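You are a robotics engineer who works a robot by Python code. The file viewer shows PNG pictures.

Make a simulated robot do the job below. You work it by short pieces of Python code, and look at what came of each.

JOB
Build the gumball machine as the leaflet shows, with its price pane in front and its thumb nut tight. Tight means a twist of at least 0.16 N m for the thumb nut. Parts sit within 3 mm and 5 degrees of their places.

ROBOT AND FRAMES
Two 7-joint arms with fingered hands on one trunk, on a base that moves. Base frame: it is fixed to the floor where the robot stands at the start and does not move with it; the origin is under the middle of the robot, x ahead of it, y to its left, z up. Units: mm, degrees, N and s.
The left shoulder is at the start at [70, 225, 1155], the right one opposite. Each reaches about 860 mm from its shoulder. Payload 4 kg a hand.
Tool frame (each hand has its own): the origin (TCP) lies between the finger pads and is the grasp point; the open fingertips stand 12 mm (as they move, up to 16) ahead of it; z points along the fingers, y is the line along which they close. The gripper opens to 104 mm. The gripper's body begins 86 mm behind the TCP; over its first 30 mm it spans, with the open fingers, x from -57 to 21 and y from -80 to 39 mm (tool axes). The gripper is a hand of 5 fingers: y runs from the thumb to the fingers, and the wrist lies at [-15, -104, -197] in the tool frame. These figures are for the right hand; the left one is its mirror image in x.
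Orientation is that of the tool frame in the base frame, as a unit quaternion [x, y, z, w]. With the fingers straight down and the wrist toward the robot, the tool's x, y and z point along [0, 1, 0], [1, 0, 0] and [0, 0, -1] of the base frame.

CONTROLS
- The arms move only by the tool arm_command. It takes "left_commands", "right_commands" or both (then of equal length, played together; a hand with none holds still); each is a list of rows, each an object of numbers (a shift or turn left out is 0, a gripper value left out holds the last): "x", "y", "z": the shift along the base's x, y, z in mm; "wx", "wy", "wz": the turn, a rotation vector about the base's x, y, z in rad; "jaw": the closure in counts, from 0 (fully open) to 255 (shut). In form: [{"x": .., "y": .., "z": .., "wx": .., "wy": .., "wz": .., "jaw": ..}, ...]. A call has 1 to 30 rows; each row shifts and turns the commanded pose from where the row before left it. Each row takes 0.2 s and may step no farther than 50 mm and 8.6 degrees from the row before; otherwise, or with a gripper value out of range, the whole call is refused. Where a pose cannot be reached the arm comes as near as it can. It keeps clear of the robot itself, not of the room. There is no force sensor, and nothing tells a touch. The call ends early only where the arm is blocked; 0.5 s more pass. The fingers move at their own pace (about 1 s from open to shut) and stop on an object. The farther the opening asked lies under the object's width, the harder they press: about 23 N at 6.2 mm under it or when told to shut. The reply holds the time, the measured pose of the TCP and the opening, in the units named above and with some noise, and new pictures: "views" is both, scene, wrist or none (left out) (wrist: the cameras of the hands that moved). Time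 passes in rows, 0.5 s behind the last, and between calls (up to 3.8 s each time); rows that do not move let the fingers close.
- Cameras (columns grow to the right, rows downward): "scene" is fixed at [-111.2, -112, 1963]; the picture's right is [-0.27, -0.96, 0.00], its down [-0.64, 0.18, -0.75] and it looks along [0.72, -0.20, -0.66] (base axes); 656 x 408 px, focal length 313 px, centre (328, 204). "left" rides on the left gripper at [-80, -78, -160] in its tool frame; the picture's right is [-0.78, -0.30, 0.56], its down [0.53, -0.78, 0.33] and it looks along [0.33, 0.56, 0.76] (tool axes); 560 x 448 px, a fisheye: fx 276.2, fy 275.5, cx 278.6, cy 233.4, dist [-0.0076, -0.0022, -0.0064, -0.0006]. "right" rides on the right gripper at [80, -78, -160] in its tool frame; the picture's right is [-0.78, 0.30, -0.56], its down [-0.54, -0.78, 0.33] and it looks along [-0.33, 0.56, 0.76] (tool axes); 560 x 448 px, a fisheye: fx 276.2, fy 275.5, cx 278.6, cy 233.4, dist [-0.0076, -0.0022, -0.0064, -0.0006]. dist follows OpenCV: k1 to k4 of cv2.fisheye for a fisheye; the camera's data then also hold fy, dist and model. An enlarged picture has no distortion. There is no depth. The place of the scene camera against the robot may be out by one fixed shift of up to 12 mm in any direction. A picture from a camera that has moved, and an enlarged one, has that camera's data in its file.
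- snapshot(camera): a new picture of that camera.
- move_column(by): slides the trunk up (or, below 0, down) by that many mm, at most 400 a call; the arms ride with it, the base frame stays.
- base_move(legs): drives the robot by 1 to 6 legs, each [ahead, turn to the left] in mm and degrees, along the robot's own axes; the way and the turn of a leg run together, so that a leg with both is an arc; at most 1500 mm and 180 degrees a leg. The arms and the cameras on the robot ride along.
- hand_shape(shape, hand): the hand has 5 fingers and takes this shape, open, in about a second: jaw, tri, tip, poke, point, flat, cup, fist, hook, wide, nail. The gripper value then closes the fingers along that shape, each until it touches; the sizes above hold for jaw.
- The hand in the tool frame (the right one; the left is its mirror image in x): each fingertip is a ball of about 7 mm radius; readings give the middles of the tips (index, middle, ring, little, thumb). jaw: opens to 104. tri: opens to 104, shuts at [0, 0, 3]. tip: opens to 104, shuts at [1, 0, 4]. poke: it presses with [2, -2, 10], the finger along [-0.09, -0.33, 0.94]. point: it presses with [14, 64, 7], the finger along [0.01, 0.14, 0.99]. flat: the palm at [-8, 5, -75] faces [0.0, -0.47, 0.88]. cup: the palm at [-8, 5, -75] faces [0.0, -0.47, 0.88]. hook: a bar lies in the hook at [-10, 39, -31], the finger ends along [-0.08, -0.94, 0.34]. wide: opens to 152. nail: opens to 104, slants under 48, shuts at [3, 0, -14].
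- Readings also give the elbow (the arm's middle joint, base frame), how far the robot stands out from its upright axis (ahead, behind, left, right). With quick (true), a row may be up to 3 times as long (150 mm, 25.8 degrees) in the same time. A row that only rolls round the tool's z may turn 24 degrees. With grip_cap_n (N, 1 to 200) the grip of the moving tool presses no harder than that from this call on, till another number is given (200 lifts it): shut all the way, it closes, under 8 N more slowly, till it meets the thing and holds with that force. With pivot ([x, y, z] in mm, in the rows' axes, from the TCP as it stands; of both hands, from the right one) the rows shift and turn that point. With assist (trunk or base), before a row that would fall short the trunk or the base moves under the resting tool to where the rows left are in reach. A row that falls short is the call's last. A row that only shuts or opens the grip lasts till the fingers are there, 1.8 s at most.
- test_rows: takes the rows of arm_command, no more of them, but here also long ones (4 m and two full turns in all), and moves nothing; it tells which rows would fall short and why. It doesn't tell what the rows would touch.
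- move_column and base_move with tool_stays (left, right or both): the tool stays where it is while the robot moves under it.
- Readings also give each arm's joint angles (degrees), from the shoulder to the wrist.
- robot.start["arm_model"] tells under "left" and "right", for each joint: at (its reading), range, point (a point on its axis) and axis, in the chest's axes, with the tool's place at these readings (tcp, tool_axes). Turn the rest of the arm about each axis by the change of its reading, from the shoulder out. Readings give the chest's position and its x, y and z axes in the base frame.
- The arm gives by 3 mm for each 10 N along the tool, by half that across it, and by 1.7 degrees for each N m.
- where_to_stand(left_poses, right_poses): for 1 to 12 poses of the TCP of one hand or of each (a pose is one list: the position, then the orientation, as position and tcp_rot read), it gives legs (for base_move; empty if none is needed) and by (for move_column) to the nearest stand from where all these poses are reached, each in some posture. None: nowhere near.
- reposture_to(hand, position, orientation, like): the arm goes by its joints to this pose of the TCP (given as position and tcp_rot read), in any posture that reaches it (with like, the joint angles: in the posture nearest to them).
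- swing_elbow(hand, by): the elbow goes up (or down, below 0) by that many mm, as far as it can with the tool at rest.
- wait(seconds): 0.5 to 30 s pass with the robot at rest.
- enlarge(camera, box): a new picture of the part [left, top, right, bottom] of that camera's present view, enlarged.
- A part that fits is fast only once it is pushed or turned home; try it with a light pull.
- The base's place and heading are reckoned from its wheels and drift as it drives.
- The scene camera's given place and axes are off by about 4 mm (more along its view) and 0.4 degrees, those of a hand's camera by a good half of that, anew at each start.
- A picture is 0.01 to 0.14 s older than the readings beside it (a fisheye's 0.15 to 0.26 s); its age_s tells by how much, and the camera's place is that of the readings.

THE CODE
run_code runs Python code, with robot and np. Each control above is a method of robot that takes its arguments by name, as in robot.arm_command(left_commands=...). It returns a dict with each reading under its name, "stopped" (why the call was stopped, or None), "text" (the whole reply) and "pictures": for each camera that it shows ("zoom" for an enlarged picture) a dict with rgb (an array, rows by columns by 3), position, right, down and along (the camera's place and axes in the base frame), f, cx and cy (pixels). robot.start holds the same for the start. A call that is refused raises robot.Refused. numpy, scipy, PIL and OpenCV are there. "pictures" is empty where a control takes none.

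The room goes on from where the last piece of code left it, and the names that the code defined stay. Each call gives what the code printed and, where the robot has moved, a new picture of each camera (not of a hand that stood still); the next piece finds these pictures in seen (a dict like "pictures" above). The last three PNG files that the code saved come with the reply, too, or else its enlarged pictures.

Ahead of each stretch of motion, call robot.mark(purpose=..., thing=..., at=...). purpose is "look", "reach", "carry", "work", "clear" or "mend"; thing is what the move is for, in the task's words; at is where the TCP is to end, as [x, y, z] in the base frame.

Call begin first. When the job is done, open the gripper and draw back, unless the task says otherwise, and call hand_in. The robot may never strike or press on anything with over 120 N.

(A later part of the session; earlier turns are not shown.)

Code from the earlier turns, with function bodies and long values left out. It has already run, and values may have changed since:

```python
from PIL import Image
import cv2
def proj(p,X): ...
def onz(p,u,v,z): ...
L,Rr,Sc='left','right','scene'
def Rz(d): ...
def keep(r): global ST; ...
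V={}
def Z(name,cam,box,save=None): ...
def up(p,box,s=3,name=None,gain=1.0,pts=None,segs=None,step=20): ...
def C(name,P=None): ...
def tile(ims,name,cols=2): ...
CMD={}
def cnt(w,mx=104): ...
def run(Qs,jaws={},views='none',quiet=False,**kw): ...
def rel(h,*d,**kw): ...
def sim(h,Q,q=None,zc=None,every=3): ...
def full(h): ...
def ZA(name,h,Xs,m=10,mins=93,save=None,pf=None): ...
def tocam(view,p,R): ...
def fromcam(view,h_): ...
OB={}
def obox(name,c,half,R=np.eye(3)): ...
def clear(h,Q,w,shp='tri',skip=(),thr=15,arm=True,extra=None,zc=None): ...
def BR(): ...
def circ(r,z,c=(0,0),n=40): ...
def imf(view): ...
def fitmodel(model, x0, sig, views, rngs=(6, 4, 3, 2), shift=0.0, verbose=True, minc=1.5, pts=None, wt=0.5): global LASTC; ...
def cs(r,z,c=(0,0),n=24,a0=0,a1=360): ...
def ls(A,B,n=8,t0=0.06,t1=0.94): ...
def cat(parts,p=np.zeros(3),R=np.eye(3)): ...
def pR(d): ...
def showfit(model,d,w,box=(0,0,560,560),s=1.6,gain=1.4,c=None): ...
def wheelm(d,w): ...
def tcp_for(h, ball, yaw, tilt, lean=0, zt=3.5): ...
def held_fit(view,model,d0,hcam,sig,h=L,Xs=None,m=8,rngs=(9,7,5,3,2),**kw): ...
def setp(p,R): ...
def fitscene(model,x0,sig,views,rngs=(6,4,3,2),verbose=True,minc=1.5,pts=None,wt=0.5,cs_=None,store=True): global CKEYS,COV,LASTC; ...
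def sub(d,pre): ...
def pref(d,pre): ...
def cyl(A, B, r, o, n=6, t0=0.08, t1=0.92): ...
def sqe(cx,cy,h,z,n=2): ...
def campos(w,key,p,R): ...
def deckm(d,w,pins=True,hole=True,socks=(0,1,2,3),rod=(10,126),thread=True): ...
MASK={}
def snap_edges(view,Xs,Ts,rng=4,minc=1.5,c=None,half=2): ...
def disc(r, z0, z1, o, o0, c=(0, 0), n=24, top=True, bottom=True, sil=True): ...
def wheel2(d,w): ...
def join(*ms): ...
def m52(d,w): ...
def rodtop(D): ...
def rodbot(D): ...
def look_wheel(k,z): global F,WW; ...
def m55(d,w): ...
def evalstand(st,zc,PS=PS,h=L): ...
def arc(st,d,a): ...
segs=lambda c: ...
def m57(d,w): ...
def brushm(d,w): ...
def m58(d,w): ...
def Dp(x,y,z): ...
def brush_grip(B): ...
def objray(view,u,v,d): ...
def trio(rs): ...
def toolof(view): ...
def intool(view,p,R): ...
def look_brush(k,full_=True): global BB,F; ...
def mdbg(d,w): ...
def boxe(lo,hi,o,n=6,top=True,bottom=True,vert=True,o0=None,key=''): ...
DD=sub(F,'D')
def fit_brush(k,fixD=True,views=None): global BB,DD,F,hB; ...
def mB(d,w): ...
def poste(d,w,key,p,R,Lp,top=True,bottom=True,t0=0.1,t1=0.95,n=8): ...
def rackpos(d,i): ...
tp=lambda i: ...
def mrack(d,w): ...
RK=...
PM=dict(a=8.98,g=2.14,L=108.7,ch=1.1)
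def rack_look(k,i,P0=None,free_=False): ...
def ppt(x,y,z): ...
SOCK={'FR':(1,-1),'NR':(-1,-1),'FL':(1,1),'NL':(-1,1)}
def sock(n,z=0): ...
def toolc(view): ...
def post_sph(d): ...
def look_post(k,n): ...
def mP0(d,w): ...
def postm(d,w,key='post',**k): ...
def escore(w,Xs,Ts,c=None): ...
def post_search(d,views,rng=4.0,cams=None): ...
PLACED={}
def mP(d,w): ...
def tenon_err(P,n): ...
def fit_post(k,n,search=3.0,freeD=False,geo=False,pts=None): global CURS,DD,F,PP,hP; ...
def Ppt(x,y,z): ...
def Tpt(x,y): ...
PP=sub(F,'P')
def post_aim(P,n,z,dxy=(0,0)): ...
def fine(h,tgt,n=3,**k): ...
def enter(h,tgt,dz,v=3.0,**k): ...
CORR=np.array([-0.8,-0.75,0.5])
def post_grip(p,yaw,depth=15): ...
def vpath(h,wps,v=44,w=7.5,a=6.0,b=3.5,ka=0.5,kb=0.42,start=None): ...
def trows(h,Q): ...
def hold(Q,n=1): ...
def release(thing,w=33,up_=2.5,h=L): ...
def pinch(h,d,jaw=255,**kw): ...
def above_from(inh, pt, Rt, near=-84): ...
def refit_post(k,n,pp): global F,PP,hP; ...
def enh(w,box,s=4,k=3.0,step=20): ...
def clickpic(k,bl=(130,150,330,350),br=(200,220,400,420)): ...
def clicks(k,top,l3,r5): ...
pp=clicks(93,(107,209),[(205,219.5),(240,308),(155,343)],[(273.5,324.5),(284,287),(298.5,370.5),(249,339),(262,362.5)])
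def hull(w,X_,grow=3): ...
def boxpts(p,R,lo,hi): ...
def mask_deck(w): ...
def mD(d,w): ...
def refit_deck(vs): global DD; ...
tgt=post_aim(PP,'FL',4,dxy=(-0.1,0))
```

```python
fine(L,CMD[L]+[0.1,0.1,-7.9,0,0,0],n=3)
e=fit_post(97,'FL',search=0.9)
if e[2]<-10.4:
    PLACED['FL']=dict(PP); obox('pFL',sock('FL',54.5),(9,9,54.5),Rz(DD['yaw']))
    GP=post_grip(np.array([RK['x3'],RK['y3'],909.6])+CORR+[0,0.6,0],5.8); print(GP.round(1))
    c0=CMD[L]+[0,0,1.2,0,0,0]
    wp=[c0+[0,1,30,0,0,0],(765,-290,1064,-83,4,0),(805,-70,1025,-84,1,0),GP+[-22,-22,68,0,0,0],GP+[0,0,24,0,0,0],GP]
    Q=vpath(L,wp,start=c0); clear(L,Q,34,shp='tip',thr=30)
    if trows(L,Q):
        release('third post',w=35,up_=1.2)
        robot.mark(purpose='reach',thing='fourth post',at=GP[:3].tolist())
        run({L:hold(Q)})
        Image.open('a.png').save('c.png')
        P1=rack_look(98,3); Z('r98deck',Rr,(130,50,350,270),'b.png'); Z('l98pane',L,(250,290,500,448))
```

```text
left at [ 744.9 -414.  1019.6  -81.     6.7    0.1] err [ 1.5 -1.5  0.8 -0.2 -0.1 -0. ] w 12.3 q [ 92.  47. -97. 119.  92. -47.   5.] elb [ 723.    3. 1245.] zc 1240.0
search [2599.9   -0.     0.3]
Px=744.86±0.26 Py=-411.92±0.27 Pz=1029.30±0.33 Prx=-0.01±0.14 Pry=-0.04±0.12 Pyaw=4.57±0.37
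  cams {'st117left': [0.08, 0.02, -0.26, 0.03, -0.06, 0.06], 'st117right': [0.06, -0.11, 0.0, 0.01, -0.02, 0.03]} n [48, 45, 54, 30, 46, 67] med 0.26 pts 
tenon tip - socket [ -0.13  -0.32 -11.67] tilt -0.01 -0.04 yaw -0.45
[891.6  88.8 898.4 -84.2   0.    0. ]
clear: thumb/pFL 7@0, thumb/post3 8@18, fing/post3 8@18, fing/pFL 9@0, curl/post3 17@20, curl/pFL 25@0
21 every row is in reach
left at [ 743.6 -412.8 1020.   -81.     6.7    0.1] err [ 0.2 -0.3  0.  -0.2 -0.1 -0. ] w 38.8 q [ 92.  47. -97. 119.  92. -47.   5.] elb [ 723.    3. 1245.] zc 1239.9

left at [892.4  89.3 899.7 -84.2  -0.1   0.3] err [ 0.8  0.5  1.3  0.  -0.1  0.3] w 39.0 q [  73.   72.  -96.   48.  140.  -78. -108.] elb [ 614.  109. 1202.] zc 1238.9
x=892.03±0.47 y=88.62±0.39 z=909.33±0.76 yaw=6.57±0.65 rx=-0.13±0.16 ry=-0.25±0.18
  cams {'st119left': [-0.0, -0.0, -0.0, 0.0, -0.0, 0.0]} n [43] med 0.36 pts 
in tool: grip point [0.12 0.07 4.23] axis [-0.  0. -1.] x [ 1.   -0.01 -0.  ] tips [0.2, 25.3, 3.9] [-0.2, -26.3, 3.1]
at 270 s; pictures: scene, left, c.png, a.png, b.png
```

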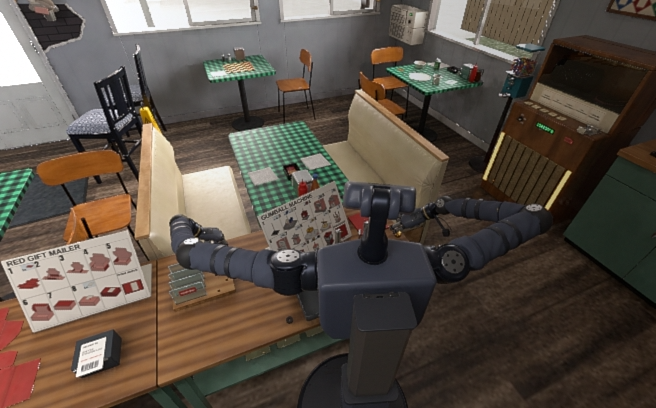

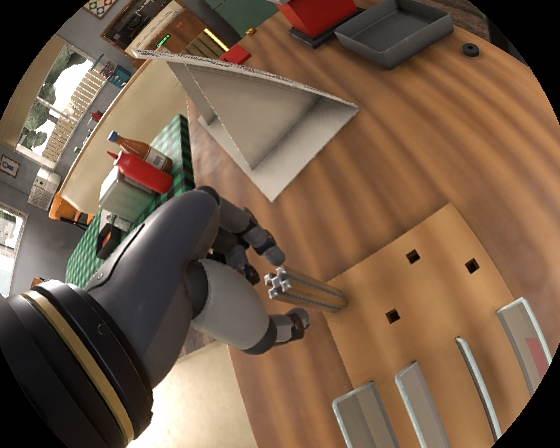

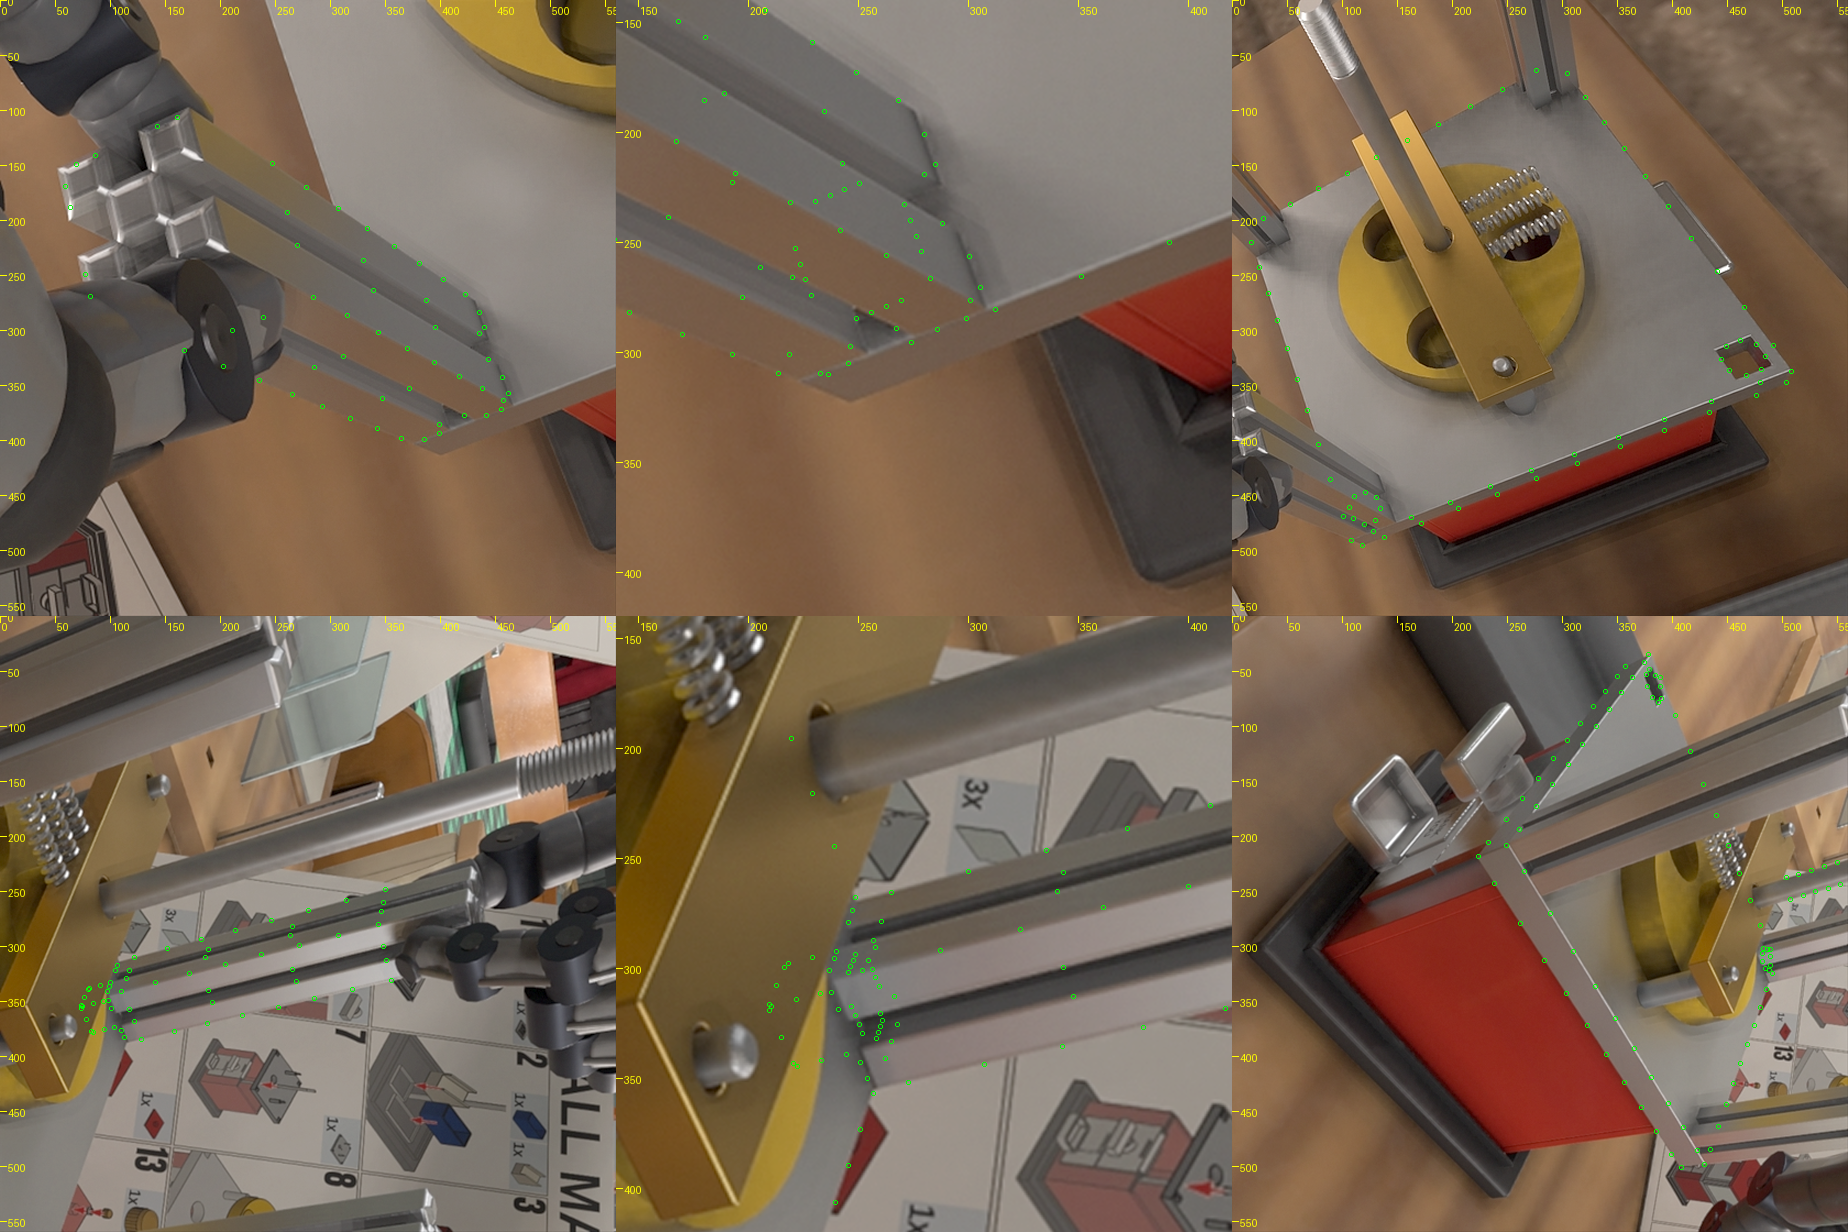

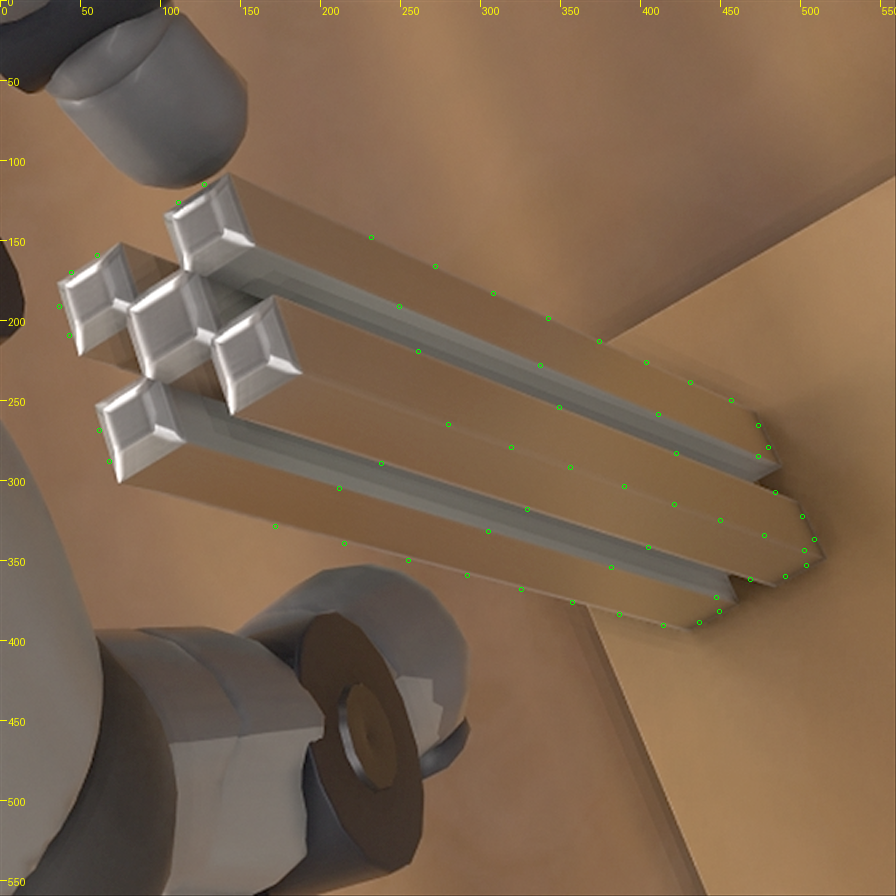

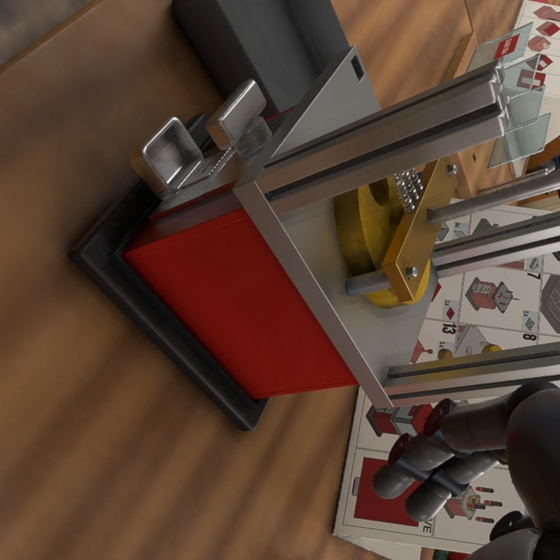

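```python
OB.pop('post3',None)
pinch(L,[0,0,0],jaw=cnt(12,102),grip_cap_n=9)
hP=tocam('l98post',*pR(P1))
robot.mark(purpose='carry',thing='fourth post',at=sock('NL',97).tolist())
rel(L,0,0,26,v=8)
V['tmp']=full(L); p,R=fromcam('tmp',hP); ZA('l99post',L,[p,p-[0,0,130]],m=14)
d=dict(PM,**setp(*fromcam('l99post',hP))); d=post_search(d,['l99post'],3.6)
P2=fitscene(postm,d,{**{k_:0.03 for k_ in d},**dict(x=2,y=2,z=2,yaw=4,rx=1.5,ry=1.5)},['l99post'],rngs=(10,7,5,3,2),cs_=(0.01,0.01),minc=1.0,store=False)
showfit(postm,P2,'l99post').save('a.png'); print([a.round(3) for a in intool('l99post',*pR(P2))],ST['left_fingertips'])
```

```text
left at [892.3  89.1 900.  -84.2  -0.1   0.3] err [ 0.7  0.3  1.6  0.  -0.1  0.3] w 14.7 q [  73.   72.  -96.   48.  140.  -78. -108.] elb [ 614.  109. 1202.] zc 1238.9
tips [[-1.7, 11.3, 3.3], [9.8, -4.2, -51.1], [24.7, -7.7, -59.6], [35.2, -8.6, -66.0], [-0.1, -12.4, 2.9]] 
left at [891.7  88.  924.9 -84.2  -0.1   0.3] err [ 0.1 -0.8  0.5  0.  -0.1  0.3] w 12.4 q [  77.   74.  -98.   51.  138.  -79. -106.] elb [ 610.  115. 1213.] zc 1241.9
search [344.5   1.8  -0.3]
x=893.23±0.74 y=89.32±0.63 z=935.65±1.11 rx=0.68±0.23 ry=0.17±0.26 yaw=4.90±0.61
  cams {'st121left': [0.0, -0.0, 0.0, -0.0, -0.0, -0.0]} n [42] med 0.32 pts 
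[array([  1.61,  -0.47, -10.97]), array([[ 1.  ,  0.02,  0.  ],
       [ 0.02, -1.  ,  0.02],
       [ 0.01, -0.02, -1.  ]])] [[-0.8, 11.5, 4.2], [8.1, -2.6, -56.2], [24.5, -5.0, -62.5], [36.6, -6.1, -68.6], [-0.9, -13.8, 2.5]]
at 273 s; pictures: scene, left, a.png
```

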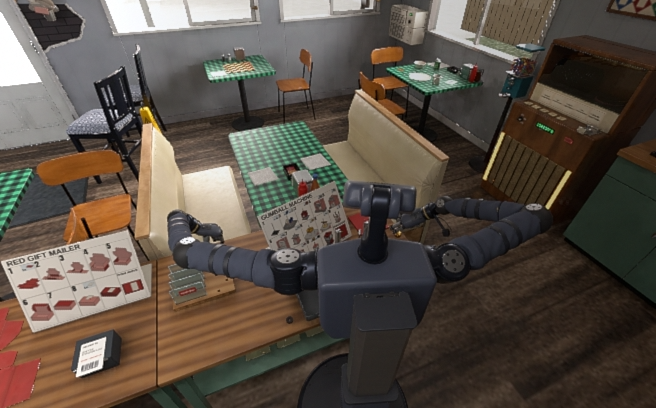

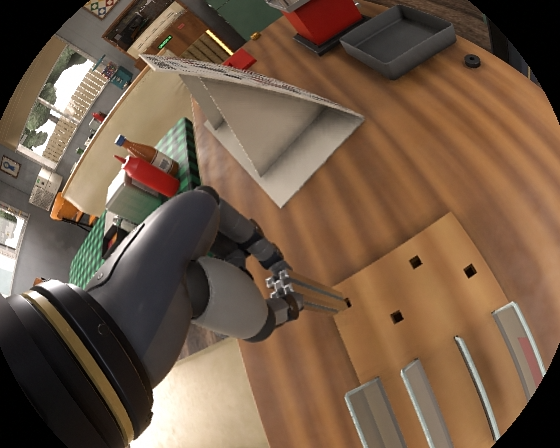

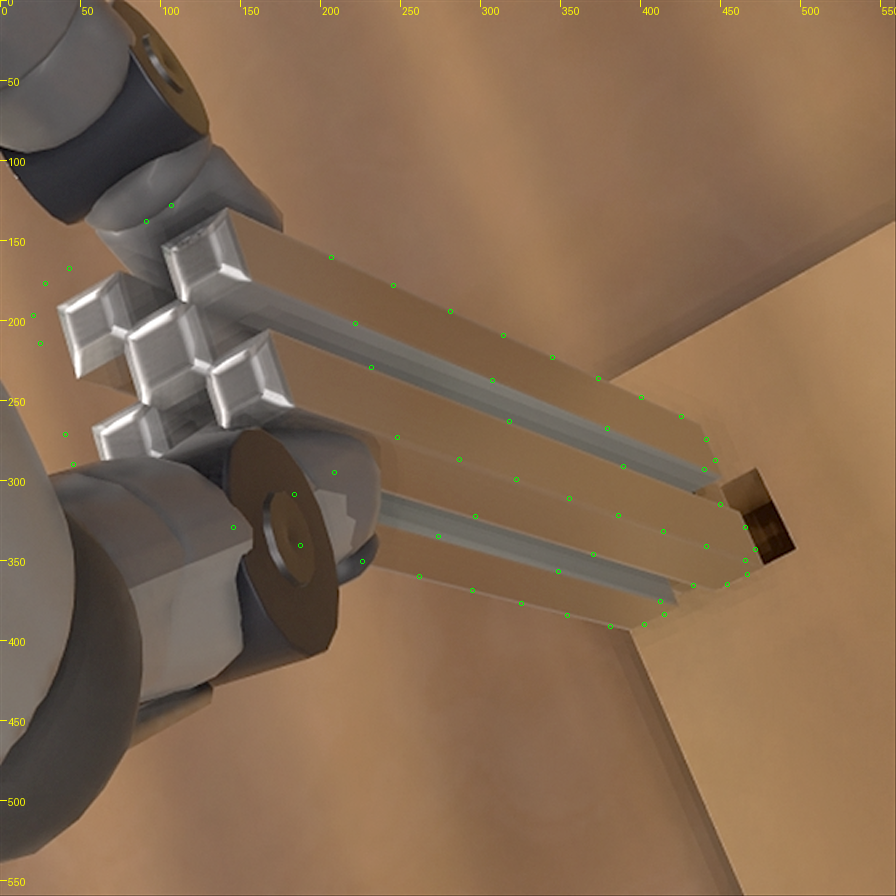

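```python
pp=[('l99post',ppt(0,0,0),(106,221)),('l99post',ppt(-1,-1,1),(437,264)),('l99post',ppt(-1,1,1),(477,353)),('l99post',ppt(1,1,1),(393,393))]
P2=fitscene(postm,P2,{**{k_:0.03 for k_ in d},**dict(x=3,y=3,z=4,yaw=4,rx=3,ry=3)},['l99post'],rngs=(0,5,3,2),pts=pp,cs_=(0.01,0.01),minc=1.0,store=False)
IN1=intool('l99post',*pR(P2)); hP=tocam('l99post',*pR(P2)); print([a.round(3) for a in IN1])
ABOVE=above_from(IN1,sock('NL',108.8+11.6+12),Rz(DD['yaw'])); print(ABOVE.round(1))
wp=[(872,70,985,-84,0,0),(790,-85,1048,-84,0,0),(715,-270,1066,-84,0,0),ABOVE+[16,30,12,0,0,0],ABOVE]
Q=vpath(L,wp,a=10,b=6); hs=[np.r_[IN1[0]+IN1[1]@[0,0,-z],12] for z in range(30,116,12)]
clear(L,Q,14,shp='tip',thr=40,extra=hs); ok=trows(L,np.vstack([Q,ABOVE-[0,0,26,0,0,0]])); sim(L,Q)
```

```text
x=891.29±0.71 y=91.17±0.56 z=933.13±1.17 rx=-0.79±0.16 ry=-1.30±0.18 yaw=4.40±0.41
  cams {'st121left': [-0.0, -0.0, 0.0, -0.0, 0.0, -0.0]} n [43] med 0.52 pts [-0.3  0.2 -0.   0.6 -0.2  0.2  0.2 -0.3]
[array([-0.13, -2.53, -8.46]), array([[ 1.  ,  0.03, -0.02],
       [ 0.03, -1.  , -0.01],
       [-0.02,  0.01, -1.  ]])]
[ 614.  -425.5 1044.4  -83.5    1.1   -0.6]
clear: held/deck 7@18, held/rackb 19@0, held/bodyL 21@18, held/bodyFL 21@18, held/plates 33@18, held/leaflet 35@7, held/brush 36@16, held/wheel 37@18, held/table 38@0
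20 every row is in reach
0 [889.  87. 937. -84.   0.   0.] [  79.   75.  -98.   53.  137.  -80. -104.] 0.0 0.0 [ 604.  118. 1219.]
3 [ 852.   40. 1010.  -84.    0.    0.] [ 89.  87. -95.  78. 128. -79. -86.] 0.0 0.0 [ 547.  146. 1239.]
6 [ 796.  -72. 1046.  -84.    0.    0.] [ 92.  93. -92. 107. 122. -71. -63.] 0.0 0.0 [ 514.  155. 1242.]
9 [ 748. -192. 1062.  -84.    0.    0.] [ 94.  87. -90. 126. 113. -62. -37.] 0.0 0.0 [ 547.  146. 1244.]
12 [ 691. -309. 1065.  -84.    0.   -0.] [ 95.  70. -91. 139.  96. -55.  -3.] 0.0 0.0 [ 632.  100. 1254.]
15 [ 630. -396. 1056.  -83.    1.   -1.] [ 96.  48. -92. 144.  77. -55.  31.] 0.0 0.0 [ 716.    8. 1264.]
18 [ 614. -425. 1044.  -83.    1.   -1.] [ 94.  40. -93. 143.  69. -57.  40.] 0.1 0.0 [ 738.  -35. 1258.]
at 273 s; pictures: scene
```

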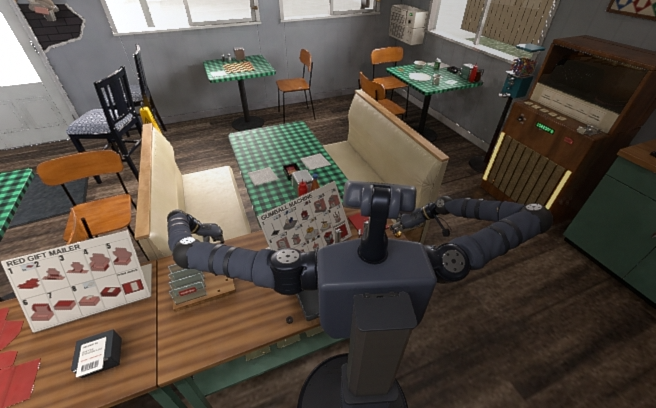

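```python
wp=[(872,70,985,-84,0,0),(792,-85,1048,-84,0,0),(720,-280,1066,-84,1,0),ABOVE+[22,20,12,0,0,0],ABOVE]
Q=vpath(L,wp,a=10,b=6); clear(L,Q,14,shp='tip',thr=30,extra=hs)
if trows(L,np.vstack([Q,ABOVE-[0,0,26,0,0,0]])):
    run({L:hold(Q)}); look_post(100,'NL'); refit_deck(['l100deck','r100deck'])
    e=fit_post(100,'NL',search=4.5); print([a.round(3) for a in intool('l100post',*pR(PP))])
```

```text
clear: held/deck 7@18, held/rackb 19@0, held/bodyL 21@18, held/bodyFL 21@18, held/brush 26@15
20 every row is in reach
left at [ 615.3 -425.9 1043.4  -83.6    1.2   -0.3] err [ 1.3 -0.4 -1.  -0.1  0.2  0.3] w 13.0 q [ 95.  40. -92. 143.  71. -57.  40.] elb [ 739.  -32. 1253.] zc 1233.7
x=684.89±0.66 y=-483.76±0.68 z=920.57±0.53 yaw=4.99±0.16
  cams {'st122left': [-0.08, 0.17, -0.05, 0.05, 0.02, -0.02], 'st122right': [-0.03, -0.02, -0.07, -0.02, 0.01, 0.05]} n [34, 53] med 0.21 pts 
search [692.8   4.5   3.9]
Px=615.24±0.29 Py=-424.43±0.34 Pz=1052.01±0.37 Prx=4.11±0.20 Pry=4.18±0.16 Pyaw=5.69±0.66
  cams {'st122left': [0.03, 0.21, 0.01, 0.06, 0.03, -0.07], 'st122right': [-0.03, 0.04, -0.03, -0.03, 0.03, 0.04]} n [18, 27, 33, 24, 43, 53] med 0.32 pts 
tenon tip - socket [-7.01  8.04 11.76] tilt 4.11 4.18 yaw 0.7
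[array([ 0.98, -1.62, -8.54]), array([[ 1.  ,  0.02,  0.04],
       [ 0.01, -1.  ,  0.07],
       [ 0.04, -0.07, -1.  ]])]
at 277 s; pictures: scene, left, a.png
```

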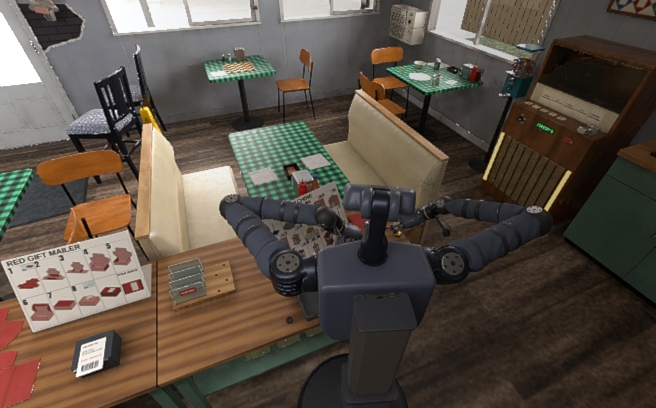

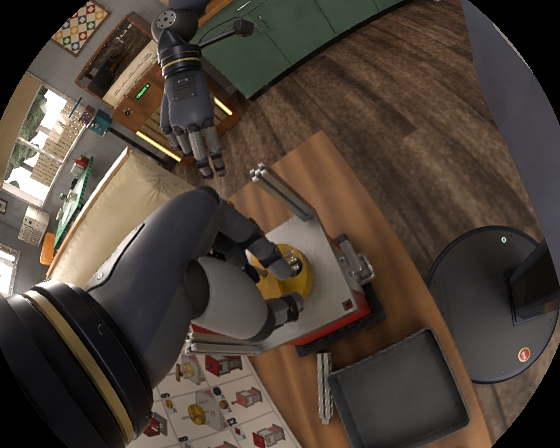

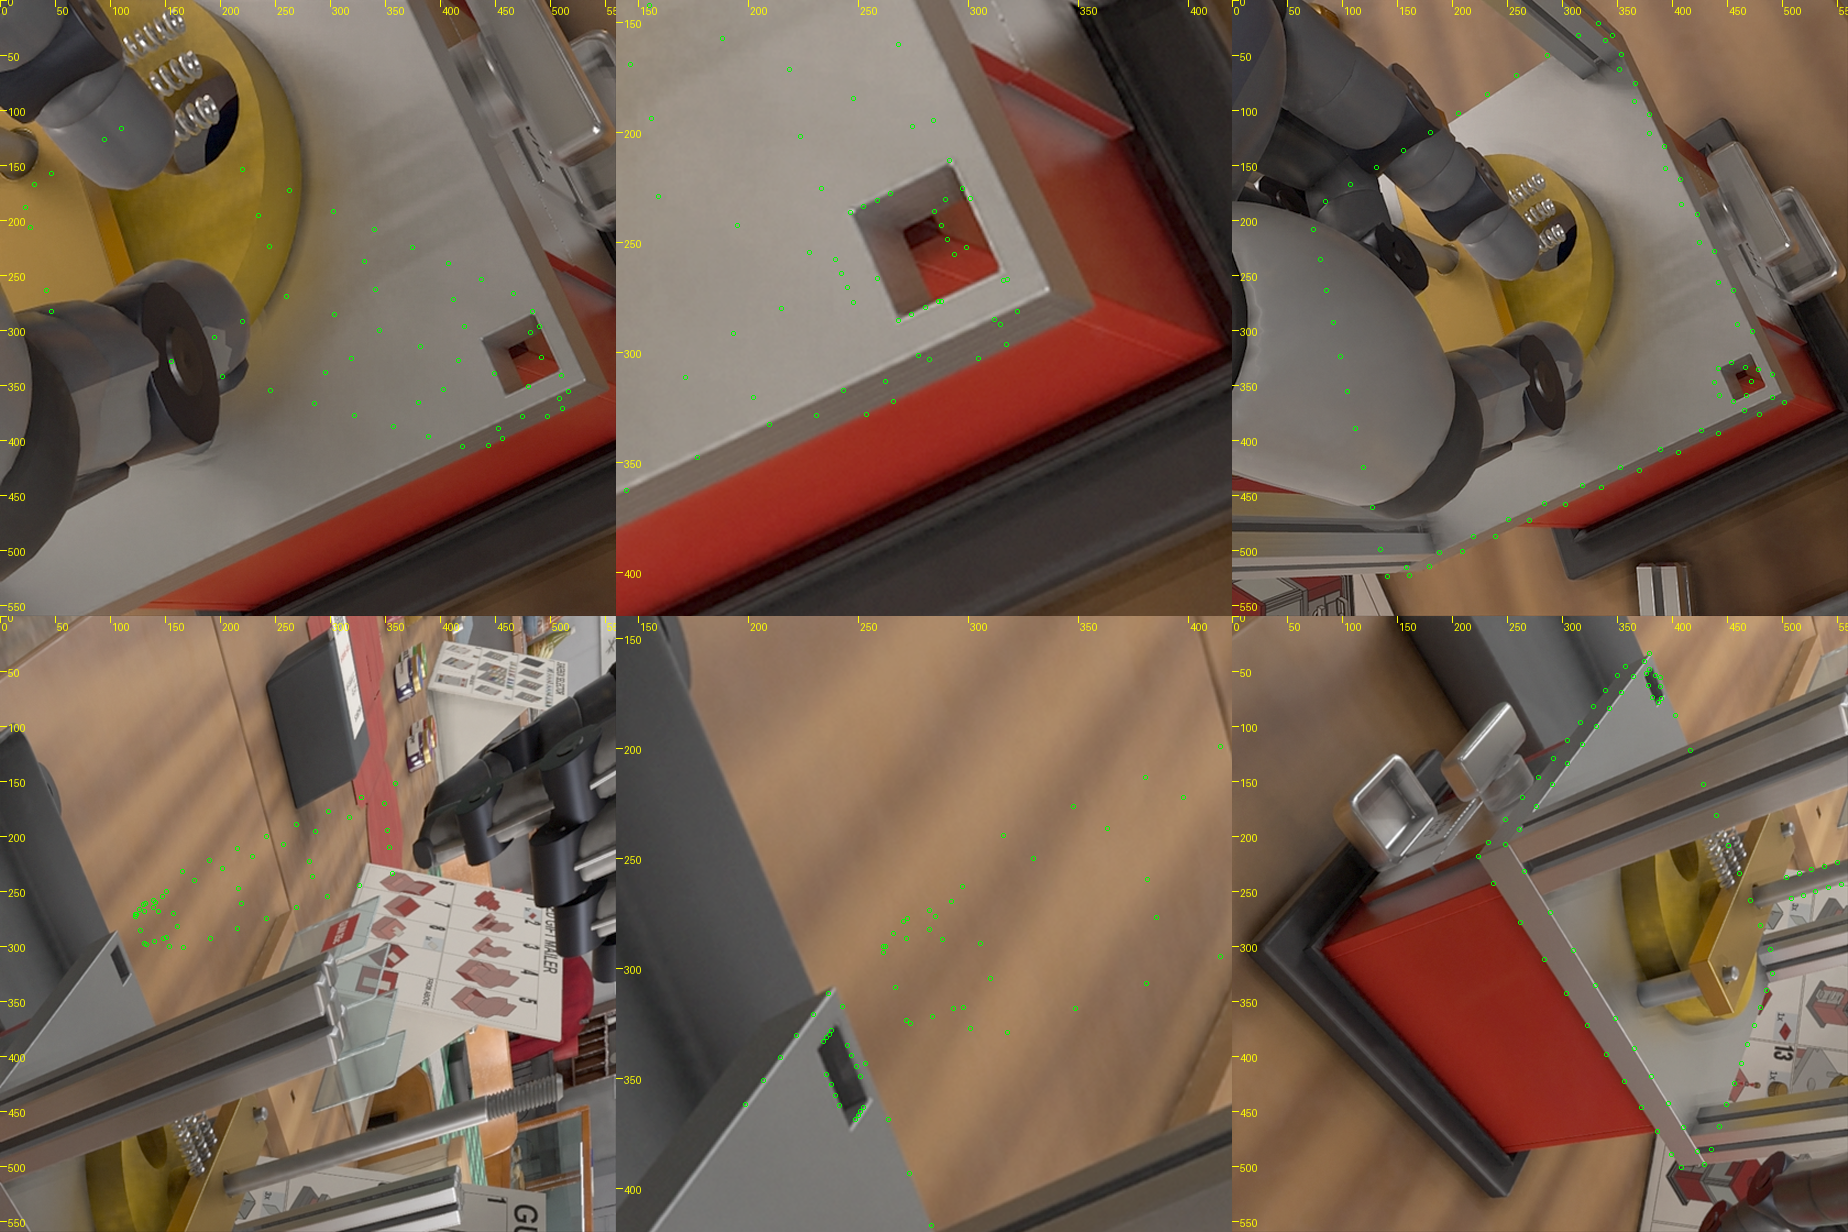

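```python
Z('l100drop',L,(275,335,385,445)); Z('l100tray',L,(300,300,480,448)); V['l100']=full(L)
tile([up(V['l100drop'],(0,0,560,560),1.6,gain=1.4,step=50),up(V['l100tray'],(0,0,560,460),1.6,gain=1.4,step=50)],'a.png')
c=C('l100'); print([onz(c,u,v,790).round(1) for u,v in((325,353),(325,423))])
print(OB['tray'],OB['base'])
```

```text
[array([ 706.7, -392.8,  790. ]), array([ 737.2, -277. ,  790. ])]
(array([ 620., -272.,  795.]), array([92., 82., 15.]), array([[ 0.99, -0.12,  0.  ],
       [ 0.12,  0.99,  0.  ],
       [ 0.  ,  0.  ,  1.  ]])) (array([ 685.06, -482.54,  790.  ]), array([78., 78., 10.]), array([[ 0.99, -0.11,  0.  ],
       [ 0.11,  0.99,  0.  ],
       [ 0.  ,  0.  ,  1.  ]]))
at 277 s; pictures: a.png
```

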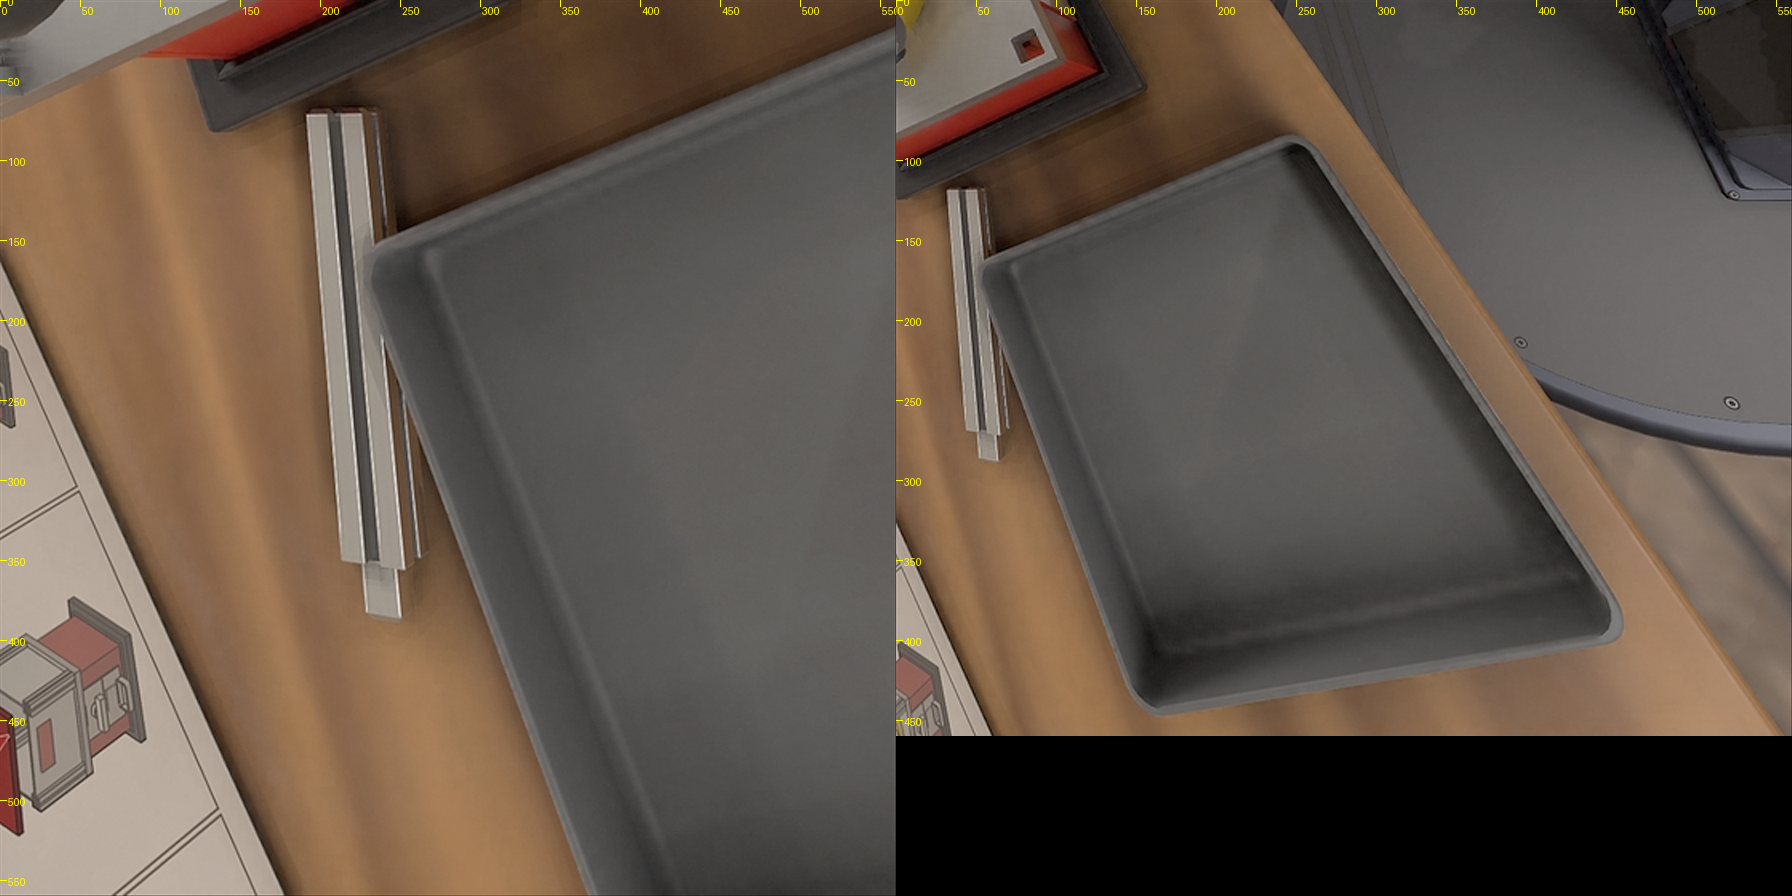

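```python
import inspect,types,os
names=[k for k,v in globals().items() if isinstance(v,types.FunctionType)]
print(names)
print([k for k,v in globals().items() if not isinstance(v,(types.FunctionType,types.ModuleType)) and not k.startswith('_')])
print(os.getcwd(), sorted(os.listdir('.'))[-40:])
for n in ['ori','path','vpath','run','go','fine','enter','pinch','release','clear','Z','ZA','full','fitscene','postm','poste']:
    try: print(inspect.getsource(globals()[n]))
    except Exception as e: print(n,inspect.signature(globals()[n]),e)
```

```text
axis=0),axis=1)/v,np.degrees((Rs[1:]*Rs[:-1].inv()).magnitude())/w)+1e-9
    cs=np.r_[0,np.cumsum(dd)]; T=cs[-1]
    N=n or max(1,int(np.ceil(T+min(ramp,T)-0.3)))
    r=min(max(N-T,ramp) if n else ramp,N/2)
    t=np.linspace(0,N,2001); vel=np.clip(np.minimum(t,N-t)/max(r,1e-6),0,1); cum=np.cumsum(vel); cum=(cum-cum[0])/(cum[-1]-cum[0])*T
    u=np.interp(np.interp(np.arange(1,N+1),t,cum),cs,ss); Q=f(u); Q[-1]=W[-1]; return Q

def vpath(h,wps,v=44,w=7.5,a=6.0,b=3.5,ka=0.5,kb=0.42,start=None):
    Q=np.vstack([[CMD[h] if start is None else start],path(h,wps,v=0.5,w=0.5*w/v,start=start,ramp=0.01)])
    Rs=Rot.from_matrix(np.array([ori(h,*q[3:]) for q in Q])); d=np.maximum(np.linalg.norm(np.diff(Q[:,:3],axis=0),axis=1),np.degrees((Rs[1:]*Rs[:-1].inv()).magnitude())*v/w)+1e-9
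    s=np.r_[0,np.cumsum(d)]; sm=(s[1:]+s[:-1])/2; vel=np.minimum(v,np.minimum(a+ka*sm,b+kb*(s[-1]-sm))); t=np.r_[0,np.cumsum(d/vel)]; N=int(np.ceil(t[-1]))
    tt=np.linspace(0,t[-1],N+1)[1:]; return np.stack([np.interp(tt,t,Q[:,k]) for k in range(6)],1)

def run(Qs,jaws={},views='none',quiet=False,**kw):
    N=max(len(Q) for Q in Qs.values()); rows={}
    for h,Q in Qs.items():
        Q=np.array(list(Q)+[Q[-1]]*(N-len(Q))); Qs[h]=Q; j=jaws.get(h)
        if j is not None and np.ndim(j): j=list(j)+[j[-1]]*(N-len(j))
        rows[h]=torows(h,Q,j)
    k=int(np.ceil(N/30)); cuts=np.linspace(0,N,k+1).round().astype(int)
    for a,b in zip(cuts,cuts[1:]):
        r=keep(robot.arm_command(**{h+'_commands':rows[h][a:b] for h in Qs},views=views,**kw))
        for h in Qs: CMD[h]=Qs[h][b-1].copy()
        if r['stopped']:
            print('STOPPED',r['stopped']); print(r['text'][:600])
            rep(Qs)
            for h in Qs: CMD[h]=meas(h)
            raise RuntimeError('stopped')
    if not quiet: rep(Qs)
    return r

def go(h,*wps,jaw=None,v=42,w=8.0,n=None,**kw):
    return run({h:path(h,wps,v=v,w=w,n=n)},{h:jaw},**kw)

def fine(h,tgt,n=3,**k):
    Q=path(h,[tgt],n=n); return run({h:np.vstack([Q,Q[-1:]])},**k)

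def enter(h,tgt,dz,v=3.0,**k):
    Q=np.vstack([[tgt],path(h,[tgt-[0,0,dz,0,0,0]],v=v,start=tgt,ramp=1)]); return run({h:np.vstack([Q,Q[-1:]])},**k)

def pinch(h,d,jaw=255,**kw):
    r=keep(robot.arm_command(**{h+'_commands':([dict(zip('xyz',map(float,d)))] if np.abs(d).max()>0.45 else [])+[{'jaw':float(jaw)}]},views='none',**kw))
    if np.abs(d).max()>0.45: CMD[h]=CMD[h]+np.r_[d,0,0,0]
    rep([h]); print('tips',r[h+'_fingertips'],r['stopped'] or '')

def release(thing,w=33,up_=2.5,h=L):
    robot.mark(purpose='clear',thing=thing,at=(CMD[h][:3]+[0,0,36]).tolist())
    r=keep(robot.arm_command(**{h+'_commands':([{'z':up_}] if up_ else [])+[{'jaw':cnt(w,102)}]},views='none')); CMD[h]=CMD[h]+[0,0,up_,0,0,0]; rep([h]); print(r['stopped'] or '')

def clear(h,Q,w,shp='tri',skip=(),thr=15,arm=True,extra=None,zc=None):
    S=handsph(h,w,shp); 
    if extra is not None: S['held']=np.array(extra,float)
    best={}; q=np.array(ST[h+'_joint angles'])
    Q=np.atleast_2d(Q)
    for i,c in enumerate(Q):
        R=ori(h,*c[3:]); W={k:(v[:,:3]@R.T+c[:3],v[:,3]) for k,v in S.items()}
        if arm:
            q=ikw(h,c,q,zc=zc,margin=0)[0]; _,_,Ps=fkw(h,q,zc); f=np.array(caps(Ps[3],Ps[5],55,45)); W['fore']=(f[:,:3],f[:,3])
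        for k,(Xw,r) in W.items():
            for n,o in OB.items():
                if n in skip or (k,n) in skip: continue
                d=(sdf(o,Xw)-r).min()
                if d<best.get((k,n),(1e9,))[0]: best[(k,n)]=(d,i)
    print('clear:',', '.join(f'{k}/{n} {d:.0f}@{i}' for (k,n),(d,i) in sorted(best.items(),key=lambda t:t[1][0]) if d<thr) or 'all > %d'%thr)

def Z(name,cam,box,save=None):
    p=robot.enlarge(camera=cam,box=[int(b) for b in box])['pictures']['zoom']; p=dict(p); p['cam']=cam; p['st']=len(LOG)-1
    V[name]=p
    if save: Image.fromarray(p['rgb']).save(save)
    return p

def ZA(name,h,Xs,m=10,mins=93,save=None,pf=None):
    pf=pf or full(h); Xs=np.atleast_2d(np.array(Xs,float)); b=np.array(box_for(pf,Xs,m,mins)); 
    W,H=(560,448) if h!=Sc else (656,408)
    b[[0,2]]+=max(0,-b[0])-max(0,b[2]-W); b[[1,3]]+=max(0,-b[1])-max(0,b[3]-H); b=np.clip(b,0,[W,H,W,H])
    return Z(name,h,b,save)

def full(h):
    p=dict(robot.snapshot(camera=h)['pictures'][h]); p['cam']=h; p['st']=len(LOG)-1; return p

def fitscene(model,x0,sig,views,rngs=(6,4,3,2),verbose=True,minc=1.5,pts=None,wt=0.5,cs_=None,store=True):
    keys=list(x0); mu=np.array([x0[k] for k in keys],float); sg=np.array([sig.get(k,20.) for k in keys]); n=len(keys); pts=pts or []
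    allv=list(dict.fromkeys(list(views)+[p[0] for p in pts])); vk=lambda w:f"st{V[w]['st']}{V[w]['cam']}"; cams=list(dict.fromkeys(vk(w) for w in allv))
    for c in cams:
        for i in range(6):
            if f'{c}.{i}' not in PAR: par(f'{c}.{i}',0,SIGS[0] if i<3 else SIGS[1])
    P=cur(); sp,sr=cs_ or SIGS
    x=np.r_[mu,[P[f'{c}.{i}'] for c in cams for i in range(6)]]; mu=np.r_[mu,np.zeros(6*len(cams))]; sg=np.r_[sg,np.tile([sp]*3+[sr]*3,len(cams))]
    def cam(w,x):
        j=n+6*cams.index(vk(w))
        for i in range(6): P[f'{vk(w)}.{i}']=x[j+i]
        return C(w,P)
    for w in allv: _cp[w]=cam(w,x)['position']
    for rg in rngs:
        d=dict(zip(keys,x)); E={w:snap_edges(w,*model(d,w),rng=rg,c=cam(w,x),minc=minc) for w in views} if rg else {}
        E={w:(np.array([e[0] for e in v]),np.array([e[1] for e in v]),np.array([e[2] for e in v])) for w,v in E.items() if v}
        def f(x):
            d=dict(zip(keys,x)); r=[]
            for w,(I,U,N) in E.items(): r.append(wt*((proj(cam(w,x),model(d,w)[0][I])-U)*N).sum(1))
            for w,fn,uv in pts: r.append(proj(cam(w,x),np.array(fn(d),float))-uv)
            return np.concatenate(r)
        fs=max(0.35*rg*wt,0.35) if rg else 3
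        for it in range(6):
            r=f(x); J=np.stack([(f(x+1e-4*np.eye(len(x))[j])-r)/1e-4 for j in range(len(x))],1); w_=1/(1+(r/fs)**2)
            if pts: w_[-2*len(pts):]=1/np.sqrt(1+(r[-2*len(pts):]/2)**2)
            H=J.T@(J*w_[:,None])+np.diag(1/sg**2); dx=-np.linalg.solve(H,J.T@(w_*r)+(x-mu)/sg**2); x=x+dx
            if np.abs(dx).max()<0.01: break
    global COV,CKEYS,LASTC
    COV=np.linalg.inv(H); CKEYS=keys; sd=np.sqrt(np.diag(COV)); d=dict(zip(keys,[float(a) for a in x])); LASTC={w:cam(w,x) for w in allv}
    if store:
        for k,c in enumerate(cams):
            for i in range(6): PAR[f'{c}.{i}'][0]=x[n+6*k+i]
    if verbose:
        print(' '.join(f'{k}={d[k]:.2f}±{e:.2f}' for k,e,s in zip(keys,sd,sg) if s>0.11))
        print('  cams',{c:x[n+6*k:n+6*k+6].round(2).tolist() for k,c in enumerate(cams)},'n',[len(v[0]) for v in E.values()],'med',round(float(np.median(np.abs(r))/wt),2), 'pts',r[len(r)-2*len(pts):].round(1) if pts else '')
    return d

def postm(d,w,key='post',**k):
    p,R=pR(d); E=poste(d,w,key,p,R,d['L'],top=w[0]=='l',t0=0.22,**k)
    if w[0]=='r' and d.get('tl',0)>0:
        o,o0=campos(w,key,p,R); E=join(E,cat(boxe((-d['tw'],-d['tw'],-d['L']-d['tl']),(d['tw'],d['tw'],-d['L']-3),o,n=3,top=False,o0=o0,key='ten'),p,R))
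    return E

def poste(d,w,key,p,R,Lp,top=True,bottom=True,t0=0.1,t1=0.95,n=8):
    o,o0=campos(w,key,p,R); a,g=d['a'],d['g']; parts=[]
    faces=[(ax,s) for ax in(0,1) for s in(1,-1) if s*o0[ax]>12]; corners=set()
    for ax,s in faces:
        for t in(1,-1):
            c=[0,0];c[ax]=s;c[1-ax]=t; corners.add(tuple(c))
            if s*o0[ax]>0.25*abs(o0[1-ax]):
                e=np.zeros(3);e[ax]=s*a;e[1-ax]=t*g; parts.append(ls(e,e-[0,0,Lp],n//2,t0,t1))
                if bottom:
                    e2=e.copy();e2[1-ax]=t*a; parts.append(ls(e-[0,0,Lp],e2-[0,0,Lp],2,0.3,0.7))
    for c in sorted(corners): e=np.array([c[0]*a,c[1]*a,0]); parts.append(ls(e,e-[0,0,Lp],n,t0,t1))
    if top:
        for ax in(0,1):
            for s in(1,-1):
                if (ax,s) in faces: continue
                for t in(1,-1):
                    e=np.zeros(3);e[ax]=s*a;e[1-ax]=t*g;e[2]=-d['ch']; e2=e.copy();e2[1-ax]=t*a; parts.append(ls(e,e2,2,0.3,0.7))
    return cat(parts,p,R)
at 277 s; pictures: none, as the robot has not moved
```

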